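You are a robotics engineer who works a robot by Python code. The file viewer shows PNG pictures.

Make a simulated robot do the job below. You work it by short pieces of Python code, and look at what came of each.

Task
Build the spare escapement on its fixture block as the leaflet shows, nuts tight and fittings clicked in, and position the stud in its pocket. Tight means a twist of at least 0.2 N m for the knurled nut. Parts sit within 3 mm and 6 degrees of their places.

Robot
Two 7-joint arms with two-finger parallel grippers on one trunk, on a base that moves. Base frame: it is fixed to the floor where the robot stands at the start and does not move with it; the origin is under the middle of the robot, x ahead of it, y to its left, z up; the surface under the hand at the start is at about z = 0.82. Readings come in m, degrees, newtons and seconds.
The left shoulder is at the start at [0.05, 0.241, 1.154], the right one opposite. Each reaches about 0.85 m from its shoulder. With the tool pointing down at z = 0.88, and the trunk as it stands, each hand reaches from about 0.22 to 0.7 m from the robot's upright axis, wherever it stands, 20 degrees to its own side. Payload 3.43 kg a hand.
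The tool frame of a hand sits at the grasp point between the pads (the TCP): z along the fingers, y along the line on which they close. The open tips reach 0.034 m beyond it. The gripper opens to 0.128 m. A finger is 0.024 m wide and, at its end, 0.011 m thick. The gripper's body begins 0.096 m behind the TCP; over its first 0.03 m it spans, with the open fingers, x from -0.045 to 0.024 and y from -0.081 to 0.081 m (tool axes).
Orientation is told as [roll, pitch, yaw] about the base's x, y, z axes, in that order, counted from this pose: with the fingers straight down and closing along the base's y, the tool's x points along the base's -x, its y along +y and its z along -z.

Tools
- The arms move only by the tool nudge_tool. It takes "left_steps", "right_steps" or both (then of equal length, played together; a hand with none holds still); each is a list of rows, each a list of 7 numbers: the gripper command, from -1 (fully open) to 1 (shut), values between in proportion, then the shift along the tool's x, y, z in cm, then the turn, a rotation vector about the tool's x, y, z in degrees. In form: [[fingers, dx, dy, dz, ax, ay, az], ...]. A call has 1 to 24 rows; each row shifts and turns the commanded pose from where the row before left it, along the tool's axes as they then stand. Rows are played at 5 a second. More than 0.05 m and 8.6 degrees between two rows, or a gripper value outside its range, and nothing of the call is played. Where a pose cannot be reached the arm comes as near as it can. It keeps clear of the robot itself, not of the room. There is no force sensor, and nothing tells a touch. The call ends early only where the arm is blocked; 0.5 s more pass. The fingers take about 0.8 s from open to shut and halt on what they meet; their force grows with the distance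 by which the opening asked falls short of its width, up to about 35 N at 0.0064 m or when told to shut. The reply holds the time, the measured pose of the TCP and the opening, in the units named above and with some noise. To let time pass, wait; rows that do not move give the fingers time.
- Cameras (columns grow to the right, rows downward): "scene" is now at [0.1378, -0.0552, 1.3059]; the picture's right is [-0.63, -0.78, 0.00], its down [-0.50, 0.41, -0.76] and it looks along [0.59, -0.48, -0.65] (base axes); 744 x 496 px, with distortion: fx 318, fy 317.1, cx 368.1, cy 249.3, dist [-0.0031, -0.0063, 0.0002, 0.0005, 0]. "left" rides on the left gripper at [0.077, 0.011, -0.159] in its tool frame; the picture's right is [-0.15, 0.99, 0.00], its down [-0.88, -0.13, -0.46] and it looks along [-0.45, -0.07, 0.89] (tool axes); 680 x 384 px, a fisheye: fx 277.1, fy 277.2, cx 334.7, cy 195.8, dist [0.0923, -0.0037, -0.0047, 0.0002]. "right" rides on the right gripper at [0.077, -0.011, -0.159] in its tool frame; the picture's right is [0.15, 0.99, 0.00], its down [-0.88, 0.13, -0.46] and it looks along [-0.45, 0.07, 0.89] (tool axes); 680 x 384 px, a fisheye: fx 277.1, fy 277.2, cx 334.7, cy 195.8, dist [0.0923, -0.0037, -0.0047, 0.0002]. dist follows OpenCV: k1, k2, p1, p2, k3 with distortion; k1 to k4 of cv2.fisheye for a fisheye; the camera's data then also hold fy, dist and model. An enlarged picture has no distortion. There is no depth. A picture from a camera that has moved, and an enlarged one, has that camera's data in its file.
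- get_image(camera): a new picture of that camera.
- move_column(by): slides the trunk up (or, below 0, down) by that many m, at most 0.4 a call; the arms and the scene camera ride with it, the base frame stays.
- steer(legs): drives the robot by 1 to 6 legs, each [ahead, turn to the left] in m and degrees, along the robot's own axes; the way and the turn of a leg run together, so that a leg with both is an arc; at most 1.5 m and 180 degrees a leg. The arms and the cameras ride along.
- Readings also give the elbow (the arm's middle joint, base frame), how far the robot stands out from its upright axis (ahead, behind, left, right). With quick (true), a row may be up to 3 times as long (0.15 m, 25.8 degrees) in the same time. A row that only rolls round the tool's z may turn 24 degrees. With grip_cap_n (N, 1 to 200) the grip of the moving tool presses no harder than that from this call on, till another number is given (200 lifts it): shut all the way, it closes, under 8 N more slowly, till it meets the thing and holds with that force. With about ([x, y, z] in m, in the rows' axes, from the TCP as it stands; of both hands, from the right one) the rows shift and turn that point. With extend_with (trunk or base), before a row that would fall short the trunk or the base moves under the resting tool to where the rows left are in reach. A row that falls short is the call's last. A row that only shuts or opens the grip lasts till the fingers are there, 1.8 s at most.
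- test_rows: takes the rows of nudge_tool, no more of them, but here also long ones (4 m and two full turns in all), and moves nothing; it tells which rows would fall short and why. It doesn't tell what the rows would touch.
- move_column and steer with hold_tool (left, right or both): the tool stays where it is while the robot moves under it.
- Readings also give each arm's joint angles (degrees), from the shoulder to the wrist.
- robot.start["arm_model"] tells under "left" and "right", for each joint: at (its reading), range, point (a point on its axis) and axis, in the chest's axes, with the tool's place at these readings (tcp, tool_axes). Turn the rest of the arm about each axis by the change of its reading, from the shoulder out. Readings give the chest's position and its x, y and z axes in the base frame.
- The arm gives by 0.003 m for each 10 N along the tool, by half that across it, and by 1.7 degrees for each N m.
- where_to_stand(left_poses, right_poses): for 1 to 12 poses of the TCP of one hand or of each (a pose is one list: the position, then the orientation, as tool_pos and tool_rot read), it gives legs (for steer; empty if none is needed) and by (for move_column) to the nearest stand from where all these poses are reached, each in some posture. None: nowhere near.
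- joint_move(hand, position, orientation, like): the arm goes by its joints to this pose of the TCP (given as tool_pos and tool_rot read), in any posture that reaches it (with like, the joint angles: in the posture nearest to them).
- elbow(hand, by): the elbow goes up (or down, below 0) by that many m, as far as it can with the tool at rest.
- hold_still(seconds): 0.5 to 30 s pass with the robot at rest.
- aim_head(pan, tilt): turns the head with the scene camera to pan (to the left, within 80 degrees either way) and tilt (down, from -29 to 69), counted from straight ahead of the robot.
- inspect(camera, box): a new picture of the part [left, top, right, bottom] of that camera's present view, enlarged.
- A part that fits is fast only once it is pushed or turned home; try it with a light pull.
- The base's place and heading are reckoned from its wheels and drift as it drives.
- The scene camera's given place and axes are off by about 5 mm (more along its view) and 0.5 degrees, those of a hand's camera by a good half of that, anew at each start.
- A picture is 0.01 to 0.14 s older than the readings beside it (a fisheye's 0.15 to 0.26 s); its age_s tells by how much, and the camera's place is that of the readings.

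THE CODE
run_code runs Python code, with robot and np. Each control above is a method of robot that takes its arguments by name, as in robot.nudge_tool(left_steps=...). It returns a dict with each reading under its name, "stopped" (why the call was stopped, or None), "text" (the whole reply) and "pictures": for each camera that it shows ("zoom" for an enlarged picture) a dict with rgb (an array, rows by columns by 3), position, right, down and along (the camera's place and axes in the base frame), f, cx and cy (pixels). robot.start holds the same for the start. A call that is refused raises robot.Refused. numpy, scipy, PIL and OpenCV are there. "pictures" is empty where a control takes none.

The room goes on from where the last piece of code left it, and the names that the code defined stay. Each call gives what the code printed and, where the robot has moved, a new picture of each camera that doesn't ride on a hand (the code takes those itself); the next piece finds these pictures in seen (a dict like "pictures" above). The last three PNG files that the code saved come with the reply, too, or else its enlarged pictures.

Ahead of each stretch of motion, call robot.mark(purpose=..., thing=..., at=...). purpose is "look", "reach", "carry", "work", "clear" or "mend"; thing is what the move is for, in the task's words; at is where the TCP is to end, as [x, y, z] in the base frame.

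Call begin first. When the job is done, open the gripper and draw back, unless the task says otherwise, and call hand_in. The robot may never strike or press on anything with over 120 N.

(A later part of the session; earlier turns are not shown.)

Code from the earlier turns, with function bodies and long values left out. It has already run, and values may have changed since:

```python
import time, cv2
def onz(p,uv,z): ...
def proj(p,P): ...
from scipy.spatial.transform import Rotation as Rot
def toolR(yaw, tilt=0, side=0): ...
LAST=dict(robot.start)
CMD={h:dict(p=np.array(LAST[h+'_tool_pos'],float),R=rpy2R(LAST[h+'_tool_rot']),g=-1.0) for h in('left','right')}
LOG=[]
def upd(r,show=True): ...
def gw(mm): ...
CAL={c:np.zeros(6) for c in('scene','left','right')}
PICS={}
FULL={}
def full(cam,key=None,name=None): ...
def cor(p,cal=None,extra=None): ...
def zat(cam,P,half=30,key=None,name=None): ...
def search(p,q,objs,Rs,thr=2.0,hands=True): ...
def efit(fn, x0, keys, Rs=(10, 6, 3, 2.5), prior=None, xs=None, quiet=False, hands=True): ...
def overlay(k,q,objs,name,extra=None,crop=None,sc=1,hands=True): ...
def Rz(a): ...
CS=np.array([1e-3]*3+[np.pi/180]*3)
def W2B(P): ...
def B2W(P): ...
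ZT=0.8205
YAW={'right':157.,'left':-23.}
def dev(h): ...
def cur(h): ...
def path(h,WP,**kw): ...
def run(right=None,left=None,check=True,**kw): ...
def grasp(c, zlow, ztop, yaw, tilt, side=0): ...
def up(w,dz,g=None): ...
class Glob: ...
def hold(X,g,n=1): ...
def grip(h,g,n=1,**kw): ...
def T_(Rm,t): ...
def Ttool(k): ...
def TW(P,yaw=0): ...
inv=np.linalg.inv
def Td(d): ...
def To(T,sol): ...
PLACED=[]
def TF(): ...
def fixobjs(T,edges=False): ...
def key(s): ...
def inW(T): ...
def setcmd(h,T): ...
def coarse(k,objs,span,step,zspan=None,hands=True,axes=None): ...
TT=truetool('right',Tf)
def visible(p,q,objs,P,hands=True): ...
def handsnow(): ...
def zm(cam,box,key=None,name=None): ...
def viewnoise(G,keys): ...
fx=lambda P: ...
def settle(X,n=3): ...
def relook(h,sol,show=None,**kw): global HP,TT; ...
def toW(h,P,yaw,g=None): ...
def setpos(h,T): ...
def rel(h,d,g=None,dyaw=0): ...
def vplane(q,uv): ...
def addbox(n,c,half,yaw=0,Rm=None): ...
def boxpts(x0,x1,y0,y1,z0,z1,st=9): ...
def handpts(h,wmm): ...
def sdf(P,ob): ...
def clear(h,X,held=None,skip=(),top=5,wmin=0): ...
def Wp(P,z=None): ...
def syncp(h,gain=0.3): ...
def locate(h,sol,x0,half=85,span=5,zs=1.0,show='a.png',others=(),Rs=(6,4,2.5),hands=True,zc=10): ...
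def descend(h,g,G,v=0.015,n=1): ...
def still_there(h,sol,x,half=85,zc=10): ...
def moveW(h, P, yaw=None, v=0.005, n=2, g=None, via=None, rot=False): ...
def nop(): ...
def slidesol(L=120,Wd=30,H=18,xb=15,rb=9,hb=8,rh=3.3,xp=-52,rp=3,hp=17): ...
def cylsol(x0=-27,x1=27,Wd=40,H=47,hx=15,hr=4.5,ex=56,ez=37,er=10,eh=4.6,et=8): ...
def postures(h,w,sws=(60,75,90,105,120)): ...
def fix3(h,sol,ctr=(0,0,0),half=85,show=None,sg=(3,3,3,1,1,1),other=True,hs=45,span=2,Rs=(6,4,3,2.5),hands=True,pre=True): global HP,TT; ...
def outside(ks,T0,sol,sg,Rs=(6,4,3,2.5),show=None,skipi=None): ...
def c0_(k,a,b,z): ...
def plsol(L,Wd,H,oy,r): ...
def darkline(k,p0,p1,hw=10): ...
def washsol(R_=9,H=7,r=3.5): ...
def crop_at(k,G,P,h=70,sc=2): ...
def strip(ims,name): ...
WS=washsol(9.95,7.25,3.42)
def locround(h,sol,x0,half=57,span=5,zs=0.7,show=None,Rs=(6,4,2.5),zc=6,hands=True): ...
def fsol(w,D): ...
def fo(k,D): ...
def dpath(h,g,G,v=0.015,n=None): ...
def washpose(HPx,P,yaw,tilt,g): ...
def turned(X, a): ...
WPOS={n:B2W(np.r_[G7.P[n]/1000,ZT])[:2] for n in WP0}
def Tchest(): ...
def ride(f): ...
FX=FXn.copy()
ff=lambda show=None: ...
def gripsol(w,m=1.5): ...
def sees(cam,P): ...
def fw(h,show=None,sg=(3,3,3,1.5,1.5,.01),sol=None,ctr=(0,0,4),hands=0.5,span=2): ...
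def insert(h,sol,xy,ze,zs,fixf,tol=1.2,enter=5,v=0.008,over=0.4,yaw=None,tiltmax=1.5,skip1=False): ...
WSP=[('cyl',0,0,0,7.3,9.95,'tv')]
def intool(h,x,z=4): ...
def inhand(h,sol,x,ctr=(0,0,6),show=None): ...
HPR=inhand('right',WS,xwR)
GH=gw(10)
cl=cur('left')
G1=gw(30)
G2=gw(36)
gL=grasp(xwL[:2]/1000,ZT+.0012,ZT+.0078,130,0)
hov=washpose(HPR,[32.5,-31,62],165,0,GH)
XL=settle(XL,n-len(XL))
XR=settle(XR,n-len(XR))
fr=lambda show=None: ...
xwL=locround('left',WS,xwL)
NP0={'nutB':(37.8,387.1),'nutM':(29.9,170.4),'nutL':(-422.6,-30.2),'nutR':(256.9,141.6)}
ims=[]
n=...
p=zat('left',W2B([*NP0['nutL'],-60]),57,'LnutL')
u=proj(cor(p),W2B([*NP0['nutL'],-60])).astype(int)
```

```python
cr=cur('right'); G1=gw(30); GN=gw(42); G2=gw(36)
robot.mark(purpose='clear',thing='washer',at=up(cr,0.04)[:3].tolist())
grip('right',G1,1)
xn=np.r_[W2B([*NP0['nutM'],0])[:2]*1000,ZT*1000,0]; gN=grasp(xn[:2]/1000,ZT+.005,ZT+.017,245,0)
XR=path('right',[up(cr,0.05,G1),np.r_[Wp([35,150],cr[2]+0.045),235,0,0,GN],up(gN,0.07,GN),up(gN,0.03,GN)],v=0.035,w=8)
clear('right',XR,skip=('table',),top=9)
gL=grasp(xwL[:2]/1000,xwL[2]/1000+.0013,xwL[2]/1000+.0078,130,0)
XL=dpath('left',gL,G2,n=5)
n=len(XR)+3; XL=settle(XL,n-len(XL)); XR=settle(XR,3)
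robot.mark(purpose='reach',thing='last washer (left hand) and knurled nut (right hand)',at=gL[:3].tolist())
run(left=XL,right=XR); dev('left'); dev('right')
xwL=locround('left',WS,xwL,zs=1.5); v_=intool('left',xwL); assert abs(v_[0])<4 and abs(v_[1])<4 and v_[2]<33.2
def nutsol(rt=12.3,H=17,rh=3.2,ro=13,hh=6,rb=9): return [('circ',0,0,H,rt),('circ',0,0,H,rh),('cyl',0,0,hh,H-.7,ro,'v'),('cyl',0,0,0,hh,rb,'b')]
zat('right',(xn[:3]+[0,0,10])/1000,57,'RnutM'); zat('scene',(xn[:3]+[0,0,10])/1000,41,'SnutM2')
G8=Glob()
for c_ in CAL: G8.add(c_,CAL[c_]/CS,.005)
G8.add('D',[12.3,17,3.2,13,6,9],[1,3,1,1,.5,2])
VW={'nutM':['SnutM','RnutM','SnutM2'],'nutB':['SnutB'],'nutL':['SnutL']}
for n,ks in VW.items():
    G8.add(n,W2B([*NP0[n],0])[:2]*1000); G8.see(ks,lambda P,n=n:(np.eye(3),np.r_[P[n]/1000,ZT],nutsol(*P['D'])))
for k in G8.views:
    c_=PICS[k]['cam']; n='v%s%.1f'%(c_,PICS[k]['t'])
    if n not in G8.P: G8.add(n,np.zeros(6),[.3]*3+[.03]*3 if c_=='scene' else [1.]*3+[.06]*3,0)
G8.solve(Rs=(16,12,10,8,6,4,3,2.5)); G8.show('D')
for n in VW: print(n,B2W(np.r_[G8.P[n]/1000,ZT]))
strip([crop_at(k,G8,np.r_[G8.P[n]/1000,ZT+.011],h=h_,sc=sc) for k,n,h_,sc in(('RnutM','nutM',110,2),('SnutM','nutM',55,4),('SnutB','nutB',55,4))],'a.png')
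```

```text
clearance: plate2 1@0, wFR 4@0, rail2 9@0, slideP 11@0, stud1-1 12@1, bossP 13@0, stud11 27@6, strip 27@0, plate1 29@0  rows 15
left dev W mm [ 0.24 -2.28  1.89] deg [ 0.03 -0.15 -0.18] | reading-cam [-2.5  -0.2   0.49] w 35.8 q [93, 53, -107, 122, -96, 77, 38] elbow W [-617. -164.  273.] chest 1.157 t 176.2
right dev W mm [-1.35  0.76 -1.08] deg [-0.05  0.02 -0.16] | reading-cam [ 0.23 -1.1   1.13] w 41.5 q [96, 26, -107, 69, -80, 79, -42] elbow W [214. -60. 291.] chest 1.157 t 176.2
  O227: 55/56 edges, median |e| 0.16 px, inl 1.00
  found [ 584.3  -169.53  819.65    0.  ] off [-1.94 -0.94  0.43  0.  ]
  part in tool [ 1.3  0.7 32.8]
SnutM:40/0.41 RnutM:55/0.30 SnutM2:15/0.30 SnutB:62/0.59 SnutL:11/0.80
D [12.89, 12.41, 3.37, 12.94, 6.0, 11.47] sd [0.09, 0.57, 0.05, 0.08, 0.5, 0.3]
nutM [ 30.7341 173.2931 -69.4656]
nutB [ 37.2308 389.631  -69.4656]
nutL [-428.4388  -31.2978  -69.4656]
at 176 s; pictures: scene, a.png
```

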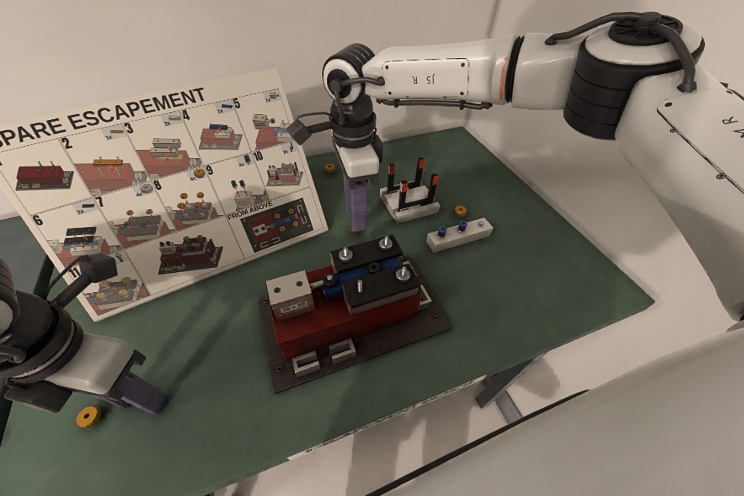

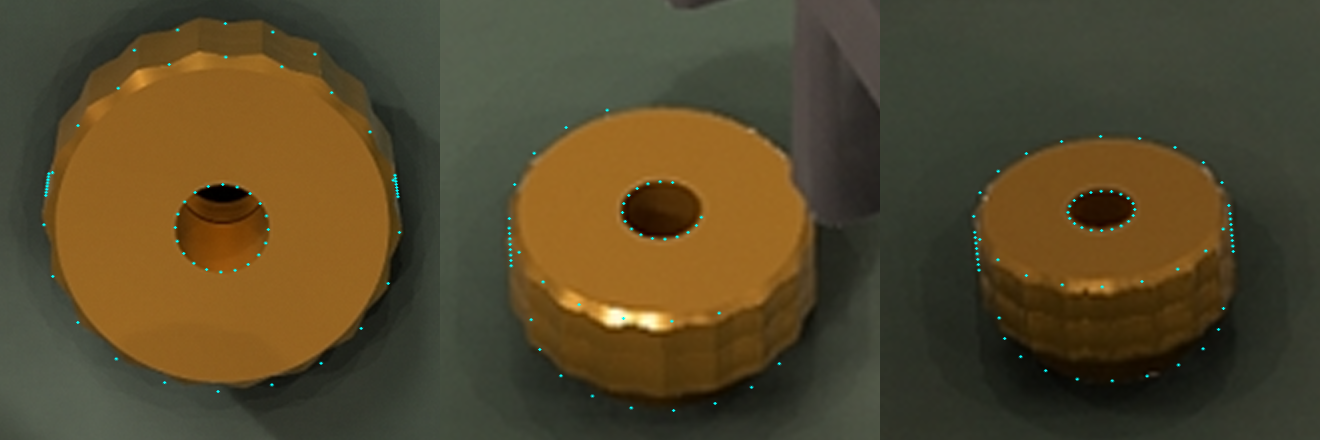

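```python
zat('right',W2B([-20,20,20]),110,'RnutMf')
G8=Glob()
for c_ in CAL: G8.add(c_,CAL[c_]/CS,.005)
G8.add('D',[12.1,15,3.3,12.9,5,9],[.3,2,.3,.3,.1,1])
for n,ks in {'nutM':['SnutM','RnutM'],'nutB':['SnutB']}.items():
    c_=onz(cor(ks[0]),proj(cor(ks[0]),W2B([*{'nutM':(30.73,173.29),'nutB':(37.23,389.63)}[n],12.41-69.47])),ZT+.015)
    G8.add(n,c_[:2]*1000); G8.see(ks,lambda P,n=n:(np.eye(3),np.r_[P[n]/1000,ZT],nutsol(*P['D'])))
for ob in fixobjs(TF(),True): G8.see(['RnutMf'],lambda P,ob=ob:ob)
for k in G8.views:
    c_=PICS[k]['cam']; n='v%s%.1f'%(c_,PICS[k]['t'])
    if n not in G8.P: G8.add(n,np.zeros(6),[.3]*3+[.03]*3 if c_=='scene' else [1.5]*3+[.06]*3,0)
d=coarse('RnutMf',fixobjs(TF(),True),3,0.5,4); G8.P['vright%.1f'%PICS['RnutMf']['t']][:3]=-d@PICS['RnutMf']['F'][0]*1000
G8.solve(Rs=(6,4,3,2.5,2)); G8.show('D','vright%.1f'%PICS['RnutMf']['t'])
for n in('nutM','nutB'): print(n,B2W(np.r_[G8.P[n]/1000,ZT]))
strip([crop_at(k,G8,np.r_[G8.P[n]/1000,ZT+.011],h=h_,sc=sc) for k,n,h_,sc in(('RnutM','nutM',110,2),('SnutM','nutM',55,4),('SnutB','nutB',55,4))],'a.png')
```

```text
SnutM:35/0.15 RnutM:53/0.16 SnutB:54/0.22 RnutMf:514/0.47
D [12.07, 14.92, 3.37, 12.89, 5.0, 8.5] sd [0.06, 0.52, 0.05, 0.06, 0.1, 0.56]
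vright176.2 [-0.26, 0.25, -0.94, -0.01, -0.01, 0.02] sd [0.16, 0.17, 0.17, 0.04, 0.05, 0.04]
nutM [ 30.6254 171.3914 -69.4656]
nutB [ 37.2298 387.0626 -69.4656]
at 176 s; pictures: a.png
```

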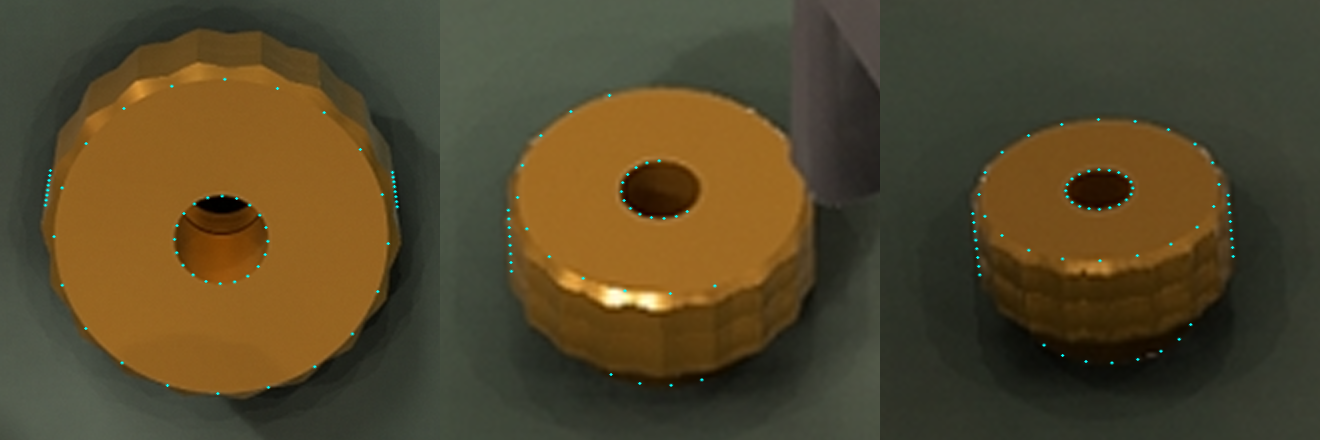

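```python
NS=nutsol(12.07,15,3.37,12.89,5,8.5)
xn=locround('right',NS,np.r_[G8.P['nutM'],ZT*1000,0],span=2,zc=12,Rs=(4,3,2.5))
gN=grasp(xn[:2]/1000,xn[2]/1000+.0035,xn[2]/1000+.015,245,0)
XR=settle(dpath('right',gN,GN,n=4),3); w_=rel('left',[0,0,-1.4]); XL=np.vstack([w_,hold(w_,G2,1),hold(w_,GH,len(XR)-2)])
run(left=XL,right=XR)
xn=locround('right',NS,xn,span=3,zc=12,zs=1.5,Rs=(4,3,2.5)); v_=intool('right',xn,10); assert abs(v_[0])<3 and abs(v_[1])<4
GNH=gw(15); grip('right',GNH,2); dev('left'); dev('right')
xwL2=xwL.copy(); xwL2[2]+=0
HPL=inhand('left',WS,xwL); HPR=inhand('right',NS,xn,ctr=(0,0,12))
assert 0.016<LAST['left_grip_width']<0.021 and 0.022<LAST['right_grip_width']<0.027
cl=cur('left'); cr=cur('right')
hov=washpose(HPL,[-32.5,-31,62],125,0,GH)
XL=path('left',[up(cl,0.08,GH),washpose(HPL,[-280,-36,76],129,0,GH),up(hov,0.014,GH),hov],v=0.04,w=8)
clear('left',XL,held=(HPL,boxpts(-10,10,-10,10,0,8,5)),skip=('table',),wmin=20,top=5)
XR=path('right',[up(cr,0.06,GNH),washpose(HPR,[110,150,70],290,0,GNH)],v=0.025,w=8); clear('right',XR,held=(HPR,boxpts(-13,13,-13,13,0,15,5)),skip=('table',),wmin=25)
n=max(len(XL),len(XR))+3; XL=settle(XL,n-len(XL)); XR=settle(XR,n-len(XR))
robot.mark(purpose='carry',thing='last washer',at=washpose(HPL,[-32.5,-31,34.7],125,0,GH)[:3].tolist())
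run(left=XL,right=XR); dev('left'); dev('right')
HP=HPL; fl=lambda show=None: fw('left',show,sg=(3,3,3,.7,.7,.01)); s=fl('a.png')
```

```text
O228: 53/56 edges, median |e| 0.19 px, inl 0.98
  found [ 646.81 -600.72  818.78    0.  ] off [ 0.3  -0.13 -0.56  0.  ]
  O229: 56/56 edges, median |e| 0.19 px, inl 1.00
  found [ 646.97 -600.22  820.01    0.  ] off [0.15 0.5  1.23 0.  ]
  part in tool [ 0.5  0.5 27.7]
left dev W mm [-1.26 -2.38  0.06] deg [-0.02 -0.02 -0.11] | reading-cam [-1.01 -0.09  1.53] w 18.3 q [94, 53, -107, 122, -96, 77, 38] elbow W [-621. -166.  270.] chest 1.153 t 178.9
right dev W mm [-0.02 -0.5   1.46] deg [-0.14 -0.05 -0.13] | reading-cam [-0.49  0.4   0.65] w 25.0 q [94, 25, -110, 68, -79, 75, -43] elbow W [214. -56. 278.] chest 1.153 t 178.9
  P230: 42/44 edges, median |e| 0.19 px, inl 0.95
  part moved in hand by [-0.1   0.33 -0.25 -0.13 -0.03  0.  ]
  in hand [ 1.85 -0.14 33.77]
  P231: 46/56 edges, median |e| 0.23 px, inl 0.98
  part moved in hand by [ 0.19 -0.1   0.01 -0.03 -0.05 -0.  ]
  in hand [ 0.56  0.21 37.72]
  clearance: stud-1-1 6@13, eyeP 26@13, plate2 27@13, pinP 27@13, cylP 29@9  rows 13
  clearance: leaflet 34@0, forkF 34@7, plate1 60@0, wBR 67@0, forkB 68@7  rows 10
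left dev W mm [ 0.52 -1.66 -0.02] deg [ 0.04 -0.1   0.1 ] | reading-cam [-2.61 -0.68 -0.07] w 18.2 q [106, -6, -94, 85, -74, 86, 54] elbow W [-335.  -62.  347.] chest 1.155 t 182.2
right dev W mm [ 0.72 -0.12  0.22] deg [ 0.15  0.23 -0.15] | reading-cam [-0.72 -1.03  1.95] w 25.0 q [106, 39, -102, 77, -77, 91, -92] elbow W [ 278. -100.  331.] chest 1.155 t 182.2
  in-hand change [-0.37  0.66 -1.76  0.39  0.21  0.05] sd [0.1  0.11 0.13 0.6  0.6  0.01]
part in W [-33.58 -34.22  61.31   0.01   0.14 105.6 ]
at 182 s; pictures: scene, a.png
```

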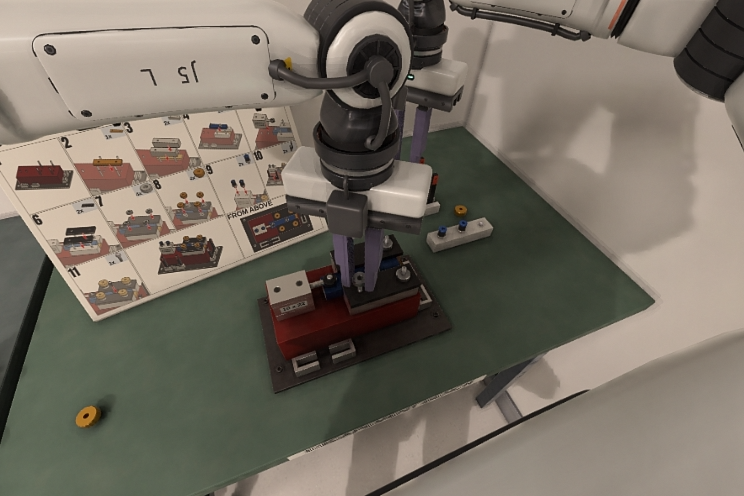

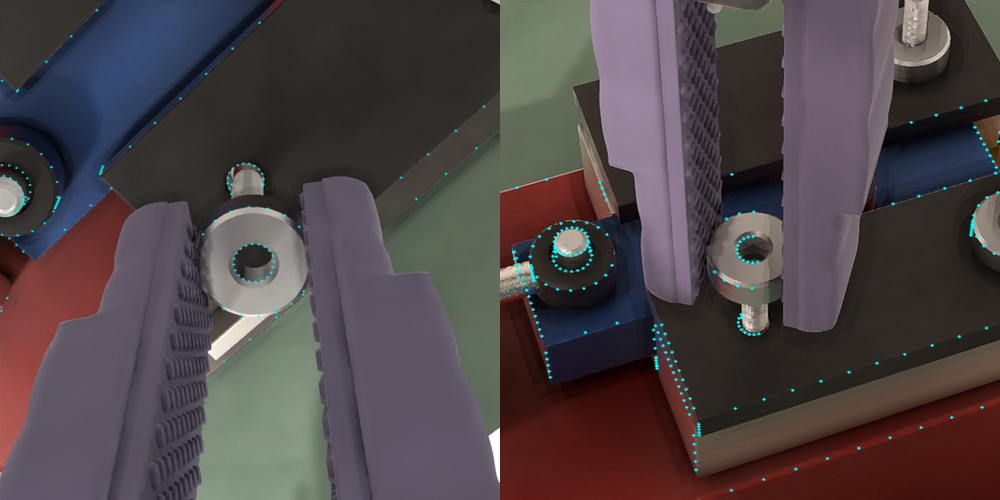

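```python
s=insert('left',WS,[-32.5,-31],56,35.2,fl,over=0,tiltmax=4)
zat('scene',W2B([-10,-10,42]),41,name='a.png')
```

```text
true minus cmd W [-0.7  -2.76  1.07] [ 0.11 -0.25  0.05]
  in-hand change [ 0.07 -0.02  0.2   0.23  0.01  0.09] sd [0.1  0.1  0.13 0.59 0.6  0.01]
part in W [-33.08 -31.87  58.87   0.22   0.13 105.72]
  true minus cmd W [-0.19 -0.56  0.17] [ 0.13 -0.26  0.09]
  in-hand change [ 0.43 -0.26  1.08  0.   -0.14  0.08] sd [0.11 0.12 0.17 0.61 0.63 0.01]
part in W [-31.92 -31.03  52.17   0.19   0.04 105.85]
  true minus cmd W [ 0.39 -0.11  0.1 ] [ 0.1  -0.3   0.13]
  in-hand change [ 0.2   0.11  0.02 -0.05 -0.15  0.1 ] sd [0.11 0.12 0.17 0.61 0.62 0.01]
part in W [-31.96 -30.66  36.31   0.16  -0.19 105.93]
left dev W mm [1.06 0.98 1.15] deg [ 0.08 -0.12  0.22] | reading-cam [-2.    1.   -2.32] w 18.2 q [103, -6, -96, 85, -76, 84, 54] elbow W [-334.  -56.  338.] chest 1.155 t 185.7
at 186 s; pictures: scene, a.png
```

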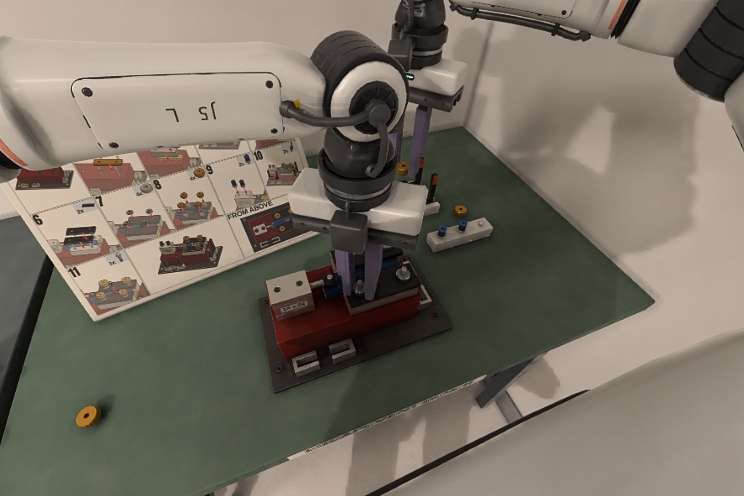

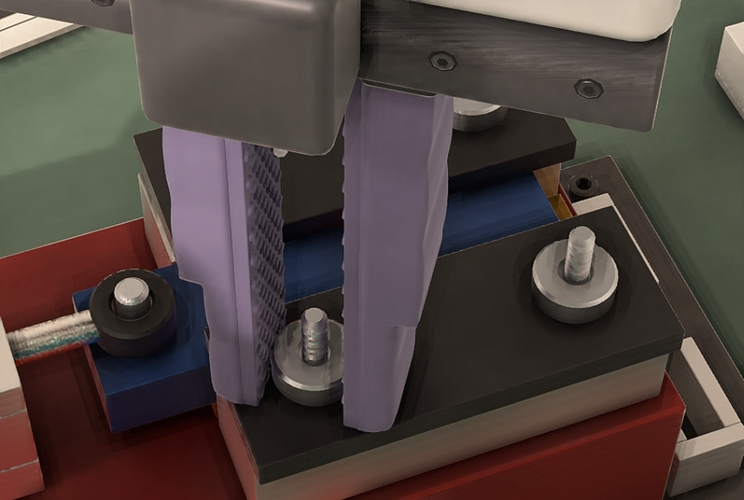

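```python
PLACED.append((inv(TF())@TW([-32.3,-31,34.7]),WSP)); addbox('wFL',[-32.5,-31,38.7],[10,10,4])
cl=cur('left'); G1=gw(30)
robot.mark(purpose='clear',thing='last washer',at=up(cl,0.04)[:3].tolist())
grip('left',G1,1)
xnL=np.r_[W2B([-423.5,-30.5,0])[:2]*1000,ZT*1000,0]; gNL=grasp(xnL[:2]/1000,ZT+.004,ZT+.015,125,0)
XL=path('left',[up(cl,0.05,G1),np.r_[Wp([-220,-31],cl[2]+0.045),125,0,0,GN],np.r_[Wp([-410,-30],0.94),125,0,0,GN],up(gNL,0.06,GN),up(gNL,0.03,GN)],v=0.04,w=8)
clear('left',XL,skip=('table',),top=6)
hov=washpose(HPR,[-32.5,31,62],305,0,GNH)
XR=path('right',[up(hov,0.012,GNH),hov],v=0.025); XR=np.vstack([hold(cur('right'),GNH,5),XR]); clear('right',XR,held=(HPR,boxpts(-13,13,-13,13,0,15,5)),wmin=25,top=4)
n=max(len(XL),len(XR))+3; XL=settle(XL,n-len(XL)); XR=settle(XR,n-len(XR))
robot.mark(purpose='carry',thing='knurled nut (right hand), while the left hand reaches for another',at=washpose(HPR,[-32.5,31,54],305,0,GNH)[:3].tolist())
r=run(left=XL,right=XR); dev('left'); dev('right'); print([l for l in r['text'].split('\n') if 'allow' in l])
HP=HPR; fn_=lambda h='right',show=None: fw(h,show,sg=(3,3,3,.7,.7,.01),sol=NS,ctr=(0,0,10),span=1); s=fn_('right','a.png')
```

```text
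clearance: plate2 1@0, wFL 2@0, eyeP 4@0, rail2 9@0, slideP 9@0, stud-1-1 11@1  rows 14
  clearance: stud-11 6@15, wBL 19@15, stud11 24@11, plate1 27@15  rows 15
left dev W mm [ 0.21 -0.2  -0.66] deg [ 0.08 -0.04 -0.09] | reading-cam [-0.47  0.86 -0.48] w 41.2 q [97, 65, -105, 121, -92, 81, 20] elbow W [-655. -217.  283.] chest 1.155 t 190.4
right dev W mm [ 0.35 -2.22  1.17] deg [-0.14  0.38 -0.05] | reading-cam [-0.92  1.12  0.2 ] w 25.0 q [108, 32, -99, 104, -75, 87, -74] elbow W [245. -84. 349.] chest 1.155 t 190.4
["left joints allow a turn about the tool's z of: [190.0, -150.0]", "right joints allow a turn about the tool's z of: [270.0, -100.0]"]
  in-hand change [-0.1   0.64  1.24  0.44 -0.04  0.14] sd [0.12 0.22 0.25 0.48 0.47 0.01]
part in W [-32.14  27.53  64.41   0.57  -0.61 170.45]
at 190 s; pictures: scene, a.png
```

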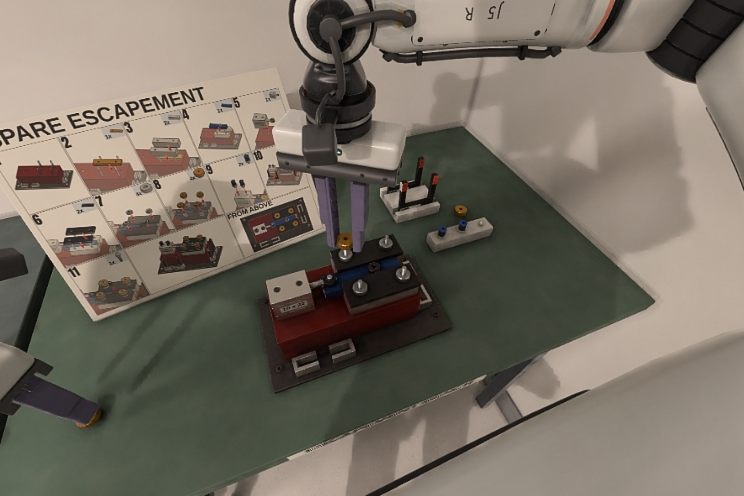

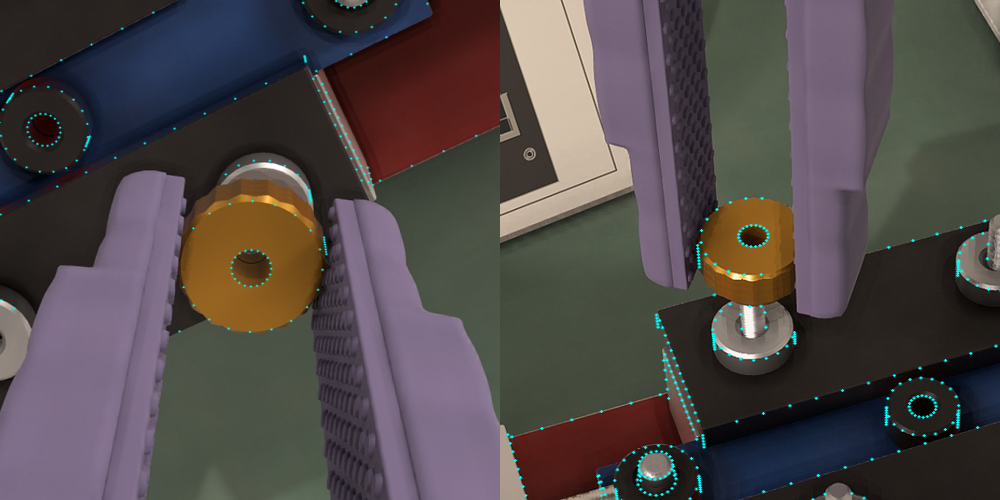

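```python
moveW('right',[-32.4,30.5,58.7],None); s=fn_()
if np.hypot(s[0]+32.5,s[1]-31)>1.5: moveW('right',[-32.5,30.9,58.2],None,v=0.002); s=fn_()
t_=[-32.5+.25*(s[0]+32.5),30.85+.25*(s[1]-30.85)]
moveW('right',t_+[53],None,v=0.002,via=[t_+[57.5]],n=3); s=fn_('right','a.png'); dev('right')
```

```text
true minus cmd W [ 0.83 -2.86  1.16] [-0.11  0.38 -0.19]
  in-hand change [-0.15 -0.34 -0.85  0.06  0.09  0.15] sd [0.17 0.22 0.26 0.48 0.6  0.01]
part in W [-33.04  32.39  57.1    0.48  -0.64 170.62]
  true minus cmd W [-0.78  1.48 -0.74] [ 0.05  0.47 -0.16]
  in-hand change [-0.13  0.14  0.13  0.   -0.16  0.11] sd [0.15 0.21 0.25 0.48 0.55 0.01]
part in W [-32.    30.98  53.78   0.54  -0.72 170.71]
right dev W mm [ 0.67  0.43 -0.62] deg [-0.05  0.36 -0.07] | reading-cam [-1.45  0.92  0.48] w 25.0 q [108, 32, -101, 104, -75, 85, -74] elbow W [245. -83. 347.] chest 1.155 t 193.0
at 193 s; pictures: scene, a.png
```

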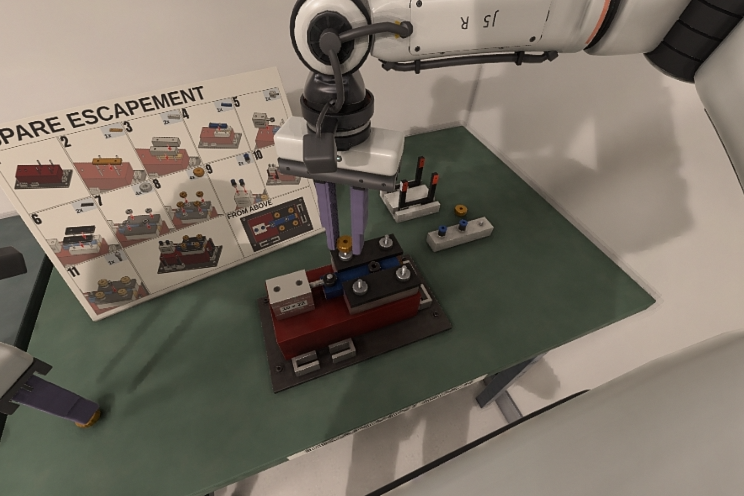

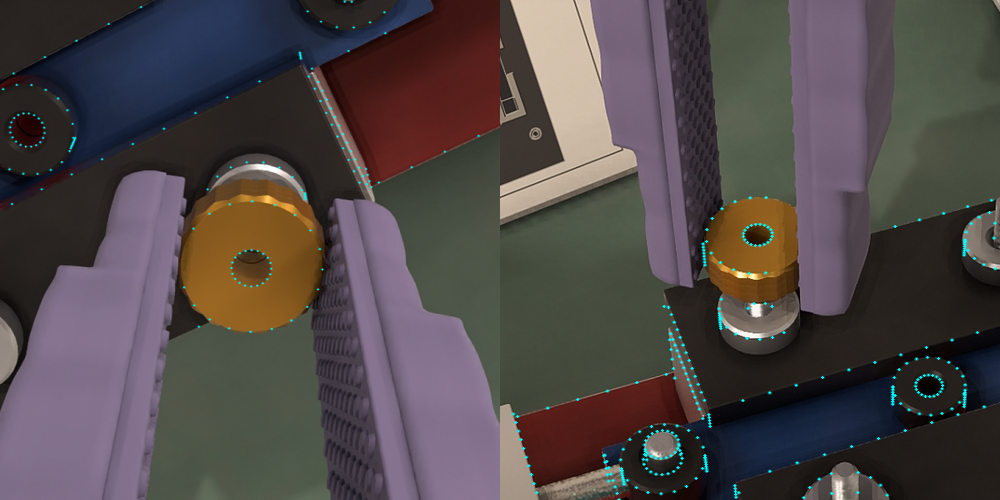

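```python
G=fix3.G; print({k:v.round(2).tolist() for k,v in G.P.items() if k[0]=='v'})
for l in LOG[-5:]: print(l['time_s'],l['chest position'],l['robot x, y, heading'],l['head pan, tilt'],l['chest axes'][0])
def refix(show=None,span=6):
    k=key('S'); zat('scene',W2B([-40,0,0]),85,k)
    d=coarse(k,fixobjs(TF(),True),span,0.5,0,axes=np.eye(3))
    x=efit(lambda x,k:(cor(k),fixobjs(T_(Rz(x[3]),x[:3]/1000),True)),FX+np.r_[d*1000,0],[k],Rs=(8,5,3,2.5),xs=1.,prior=lambda x:np.array([(x[2]-FX[2])/1.])); print('fixture off',(x-FX).round(2),PICS[k]['age_s'])
    if show: overlay(k,cor(k),fixobjs(T_(Rz(x[3]),x[:3]/1000),True),show)
    return x
x=refix('a.png')
```

```text
{'vright193.0': [-0.25, 0.09, -1.36, -0.01, -0.01, 0.12], 'vscene193.0': [0.06, 0.11, -0.1, -0.01, 0.01, 0.03]}
185.7 [0.1653, -0.2467, 1.1553] [0.1631, -0.2448, -18.7] [-22.0, 49.9] [0.9468, -0.322, 0.0002]
186.7 [0.1654, -0.2467, 1.1552] [0.1631, -0.2448, -18.7] [-22.0, 49.9] [0.9468, -0.322, 0.0001]
190.4 [0.1655, -0.2468, 1.155] [0.1631, -0.2448, -18.7] [-22.0, 49.9] [0.9468, -0.322, -0.0001]
191.5 [0.1654, -0.2469, 1.155] [0.1631, -0.2448, -18.7] [-22.0, 49.9] [0.9467, -0.322, 0.0]
193.0 [0.1629, -0.2447, 1.1545] [0.1631, -0.2448, -18.7] [-22.0, 49.9] [0.9467, -0.322, 0.0]
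  S260: 712/734 edges, median |e| 0.31 px, inl 0.92
fixture off [ 0.23 -0.08  0.13  0.08] 0.102
at 193 s; pictures: a.png
```

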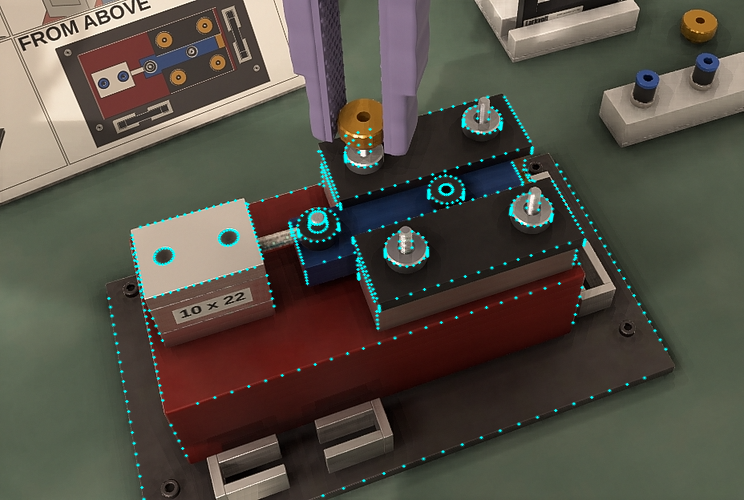

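```python
robot.mark(purpose='work',thing='knurled nut',at=washpose(HP,[-32.5,31,43],305,0,GNH)[:3].tolist())
moveW('right',[-32.3,31,51],None,v=0.002,n=3); s=fn_('right'); dev('right')
print('true minus cmd',((TT[:3,3]-CMD['right']['p'])@Rz(FX[3])*1000).round(2)); nop()
```

```text
true minus cmd W [ 0.7  -0.16  0.65] [-0.02  0.4  -0.19]
  in-hand change [-0.31 -0.04 -0.22 -0.04  0.11  0.16] sd [0.13 0.22 0.26 0.49 0.47 0.01]
part in W [-32.05  31.14  50.92   0.49  -0.6  170.87]
right dev W mm [-0.74  0.66 -0.04] deg [-0.04  0.32 -0.03] | reading-cam [0.09 1.14 0.44] w 25.0 q [108, 32, -101, 104, -76, 85, -74] elbow W [244. -84. 343.] chest 1.155 t 194.3
true minus cmd [0.15 0.04 0.14]
at 194 s; pictures: scene, n.png
```

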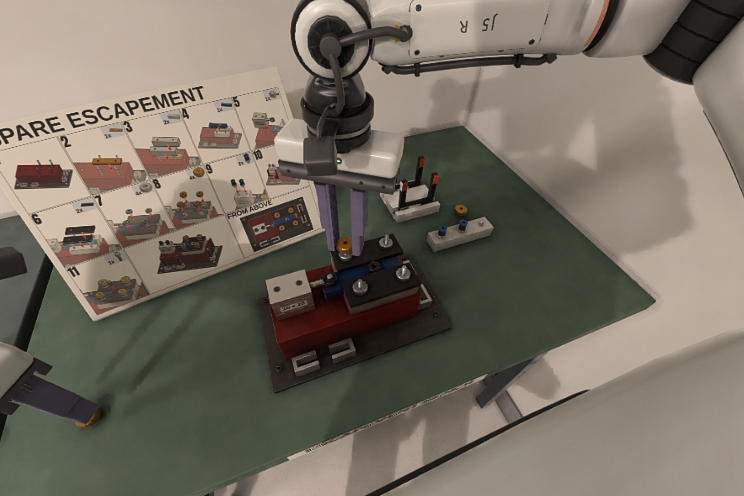

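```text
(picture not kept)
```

```python
for zt_ in(47.5,44.5):
    moveW('right',[-32.3,31,zt_],None,v=0.002,n=3); s=fn_('right')
    e_=((TT[:3,3]-CMD['right']['p'])@Rz(FX[3])*1000).round(2); print('true minus cmd',e_)
    if s[2]>zt_+1.0: break
dev('right'); zat('scene',W2B([-32.5,31,50]),41,name='a.png')
```

```text
true minus cmd W [0.15 0.04 0.14] [-0.02  0.39 -0.19]
  in-hand change [-0.26  0.09 -0.19 -0.08  0.16  0.18] sd [0.13 0.22 0.27 0.49 0.48 0.01]
part in W [-32.59  31.06  46.61   0.5   -0.4  171.08]
true minus cmd [-0.31  0.15 -0.69]
  true minus cmd W [-0.31  0.15 -0.69] [-0.12  0.37 -0.16]
  in-hand change [-0.26  0.07  0.01 -0.03  0.1   0.18] sd [0.13 0.22 0.27 0.49 0.48 0.01]
part in W [-32.55  31.06  46.61   0.43  -0.33 171.25]
true minus cmd [-0.26  0.03  2.1 ]
right dev W mm [-2.3   1.06  2.04] deg [-0.09  0.38  0.01] | reading-cam [ 0.94 -0.2   0.63] w 25.0 q [107, 32, -102, 104, -76, 84, -74] elbow W [246. -83. 341.] chest 1.155 t 196.7
at 197 s; pictures: scene, a.png
```

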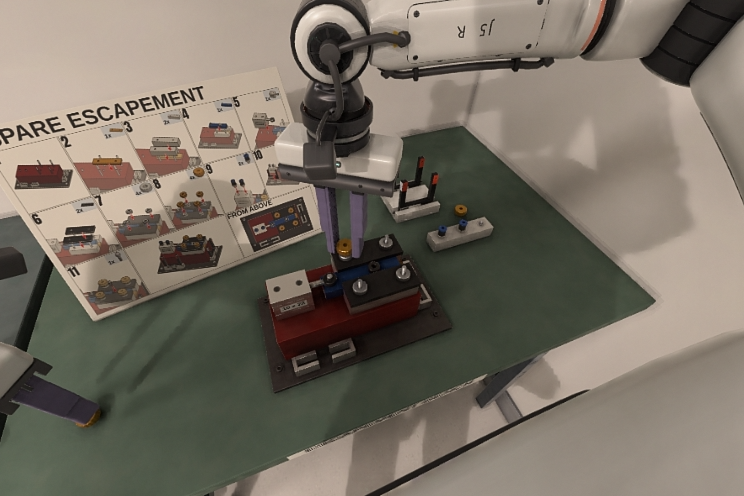

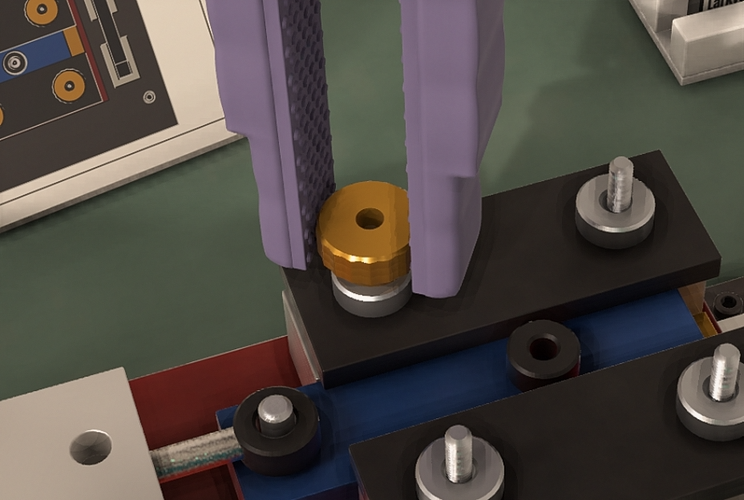

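```python
def roll(h,deg,ax,g=None,dz=0,n_hold=0,step=23.5,grips=None):
    # turn by deg (clockwise from above = +) about the tool-frame point ax (m); dz feed in m (down +)
    n=int(np.ceil(abs(deg)/step)); g=CMD[h]['g'] if g is None else g
    rows=[[g if grips is None else grips(i,n),0,0,dz*100/n,0,0,deg/n] for i in range(n)]; rows+=[[rows[-1][0],0,0,0,0,0,0]]*n_hold
    r=upd(robot.nudge_tool(**{h+'_steps':rows},about=[float(ax[0]),float(ax[1]),0.0]))
    c=CMD[h]; a3=np.array([ax[0],ax[1],0]); pv=c['p']+c['R']@a3+c['R'][:,2]*dz; c['R']=c['R']@Rz(deg); c['p']=pv-c['R']@a3; c['g']=rows[-1][0]; YAW[h]-=deg
    if r.get('stopped'): print(r['text']); raise RuntimeError('stopped')
    return r
print(HP[:3,3]*1000)
AX=HP[:2,3].copy(); t0=LAST['time_s']
r=roll('right',230,AX,n_hold=2); print(LAST['time_s']-t0,[l for l in r['text'].split('\n') if 'allow' in l]); dev('right')
s=fn_('right','a.png'); print('true minus cmd',((TT[:3,3]-CMD['right']['p'])@Rz(FX[3])*1000).round(2),(Rot.from_matrix(TT[:3,:3]@CMD['right']['R'].T).as_rotvec(degrees=True)@Rz(FX[3])).round(2))
```

```text
[ 0.7328  0.1085 37.6103]
2.5 ["right joints allow a turn about the tool's z of: [40.0, -330.0]"]
right dev W mm [-2.07  0.59  0.95] deg [ 0.04  0.3  -0.27] | reading-cam [ 1.36 -0.2  -0.08] w 25.0 q [124, 26, -123, 104, -62, 68, 151] elbow W [215. -99. 420.] chest 1.158 t 199.2
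  in-hand change [-0.39 -0.4  -0.85 -0.34  0.11 -0.28] sd [0.17 0.2  0.36 0.54 0.6  0.01]
part in W [-32.7   31.13  45.04  -0.25   0.31 -58.85]
true minus cmd [-0.01  0.15  1.38] [0.03 0.26 0.02]
at 199 s; pictures: scene, a.png
```

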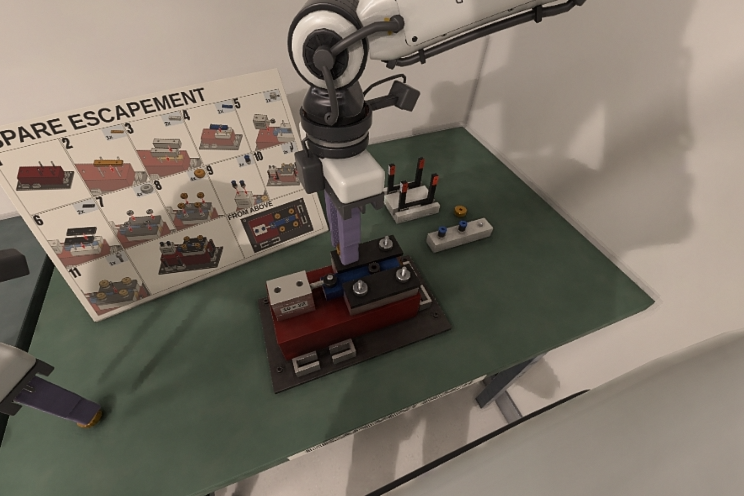

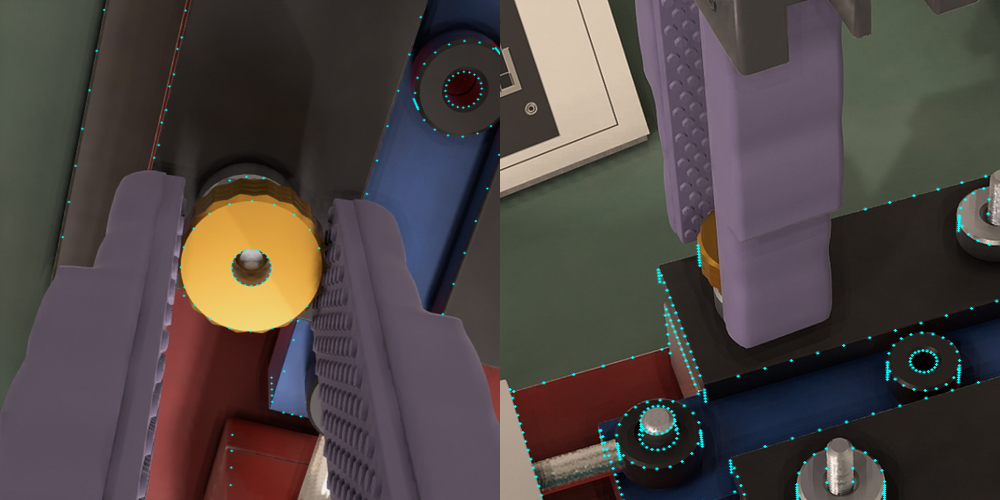

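```python
GO=gw(33)
def rows_call(h,rows,ax):
    r=upd(robot.nudge_tool(**{h+'_steps':rows},about=[float(ax[0]),float(ax[1]),0.0]))
    c=CMD[h]; a3=np.array([ax[0],ax[1],0])
    for g,dx,dy,dz,_,_,az in rows:
        pv=c['p']+c['R']@(a3+np.array([dx,dy,dz])/100); c['R']=c['R']@Rz(az); c['p']=pv-c['R']@a3; c['g']=g; YAW[h]-=az
    if r.get('stopped'): print(r['text']); raise RuntimeError('stopped')
    return r
def rrows(deg,g,dz=0,step=23.5):
    n=int(np.ceil(abs(deg)/step)); return [[g,0,0,dz/10/n,0,0,deg/n] for i in range(n)]
Z6=[0]*6
def rewind(h,deg,ax,close=True):
    return rows_call(h,[[GO]+Z6]+rrows(-deg,GO)+([[GNH]+Z6] if close else []),ax)
def stroke(h,deg,ax,dz=0,nh=2): return rows_call(h,rrows(deg,GNH,dz)+[[GNH]+Z6]*nh,ax)
def nutz(h,xy,show=None):
    # nut height with its axis held on the stud; hand camera placed by the fixture
    full(h); kp=key('N'); zat(h,W2B([*xy,55]),57,kp); kf=key('F'); zat(h,W2B([-40,0,0]),135,kf)
    d=coarse(kf,fixobjs(TF(),True),3,0.5,4); G=Glob()
    for c_ in CAL: G.add(c_,CAL[c_]/CS,.005)
    vn='v%s%.1f'%(h,PICS[kp]['t']); G.add(vn,np.r_[-d@FULL[h]['F'][0]*1000,0,0,0],[1.5]*3+[.08]*3,0)
    best=None; q=cor(kp,extra=G.P[vn]*CS)
    dd=coarse(kp,[To(TW([*xy,44.5]),NS)],0,0.1,4,hands=.5,axes=np.eye(3)) if 0 else None
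    sc=[]
    for z in np.arange(41,49,.5):
        idx,px,nn,w,nv=search(PICS[kp],q,[To(TW([*xy,z]),NS[:2])],2,hands=.5); sc.append((np.sum(w**2),z))
    G.add('n',[0,0,max(sc)[1]],[.12,.12,5],[0,0,44]); G.see([kp,kf],lambda P:To(TW([xy[0]+P['n'][0],xy[1]+P['n'][1],P['n'][2]]),NS))
    for ob in fixobjs(TF(),True): G.see([kp,kf],lambda P,ob=ob:ob)
    G.solve(Rs=(4,3,2.5),quiet=True); e_=G.P[vn]*CS; Rc,o=FULL[h]['F']; Tt=Ttool(FULL[h])
    T=T_(Rc@Rot.from_rotvec(e_[3:]).as_matrix()@Rc.T@Tt[:3,:3],np.zeros(3)); T[:3,3]=o+Rc@e_[:3]+T[:3,:3]@Tt[:3,:3].T@(Tt[:3,3]-o)
    c=CMD[h]; dr=Rot.from_matrix(T[:3,:3]@c['R'].T).as_rotvec(degrees=True)@Rz(FX[3])
    print('  nut',G.P['n'].round(2),'| tool true-cmd',((T[:3,3]-c['p'])@Rz(FX[3])*1000).round(2),dr.round(2),'| nut in tool',((inv(T)@np.r_[W2B([*xy,G.P['n'][2]]),1])[:3]*1000).round(2),'w %.1f q7 %.0f t %.1f'%(LAST[h+'_grip_width']*1000,LAST[h+'_joint angles'][6],LAST['time_s']))
    if show: overlay(kp,*G.fn(G.x(),kp),show,hands=.5)
    nutz.T=T; nutz.k=kp
    return G.P['n'][2],dr[2]
nutz('right',(-32.5,31)); k1=nutz.k
rewind('right',310,AX); print(LAST['time_s'],YAW['right']); dev('right')
stroke('right',320,AX,dz=0.9); dev('right')
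nutz('right',(-32.5,31)); k2=nutz.k
strip([PICS[k]['rgb'][190:490,190:490] for k in(k1,k2)],'a.png')
```

```text
nut [-0.    0.07 45.21] | tool true-cmd [-0.04  0.08  1.3 ] [ 0.06  0.28 -0.03] | nut in tool [ 0.47  0.28 38.21] w 25.0 q7 151 t 199.2
204.0 385.00000000000017
right dev W mm [-0.48  1.49 -0.79] deg [-0.05  0.44 -0.06] | reading-cam [-0.92 -0.3   1.36] w 24.6 q [103, 33, -96, 104, -79, 88, -153] elbow W [248. -78. 325.] chest 1.153 t 204.0
right dev W mm [-1.37  0.01 -0.43] deg [ 0.11  0.23 -0.08] | reading-cam [ 1.04 -0.24  0.2 ] w 24.6 q [124, 26, -123, 104, -63, 68, 160] elbow W [ 221. -101.  418.] chest 1.157 t 207.5
  nut [-0.04 -0.1  45.9 ] | tool true-cmd [ 0.75 -0.32  0.13] [ 0.11  0.19 -0.19] | nut in tool [-0.38  0.03 35.44] w 24.6 q7 160 t 207.5
at 207 s; pictures: scene, a.png
```

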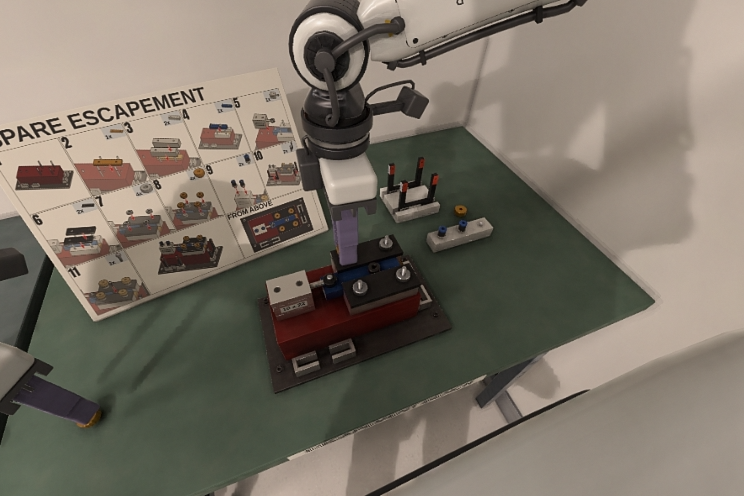

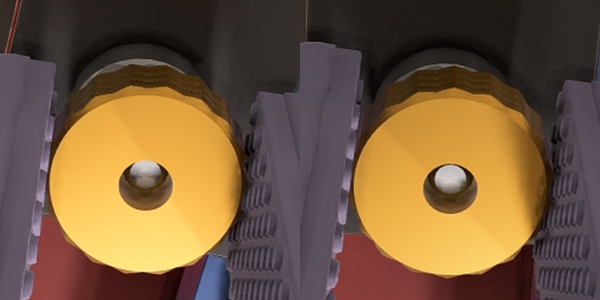

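```python
xnL=locround('left',NS,xnL,span=5,zc=12,Rs=(4,3,2.5))
gNL=grasp(xnL[:2]/1000,xnL[2]/1000+.0035,xnL[2]/1000+.015,125,0)
robot.mark(purpose='reach',thing='knurled nut',at=gNL[:3].tolist())
run(left=settle(dpath('left',gNL,GN,n=4),3))
xnL=locround('left',NS,xnL,span=3,zc=12,zs=1.5,Rs=(4,3,2.5)); v_=intool('left',xnL,10); assert abs(v_[0])<3 and abs(v_[1])<4
grip('left',GNH,2); dev('left'); HPL=inhand('left',NS,xnL,ctr=(0,0,12)); assert 0.022<LAST['left_grip_width']<0.027
cl=cur('left')
for sd in(22,-22):
    w_=np.r_[W2B([-285,-20,60]),155,0,sd,GNH]; print(sd,B2W(w_[:3]+toolR(*w_[3:6])@[0,0,-.236]).round(0))
w_=np.r_[W2B([-285,-20,60]),155,0,22,GNH]; nop()
```

```text
O281: 22/56 edges, median |e| 1.01 px, inl 0.64
  found [ 610.22 -109.56  819.14    0.  ] off [-4.67 -4.94 -0.21  0.  ]
  O282: 55/56 edges, median |e| 0.16 px, inl 0.96
  found [ 608.35 -106.67  820.06    0.  ] off [-1.87  2.89  0.92  0.  ]
  part in tool [-4.1  1.8 27.7]
Traceback (most recent call last):
  File "code112", line 5, in <module>
    xnL=locround('left',NS,xnL,span=3,zc=12,zs=1.5,Rs=(4,3,2.5)); v_=intool('left',xnL,10); assert abs(v_[0])<3 and abs(v_[1])<4
                                                                                                   ^^^^^^^^^^^^^^^^^^^^^^^^^^^^^
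AssertionError
at 209 s; pictures: scene, 999_zoom.png, 1004_zoom.png
```

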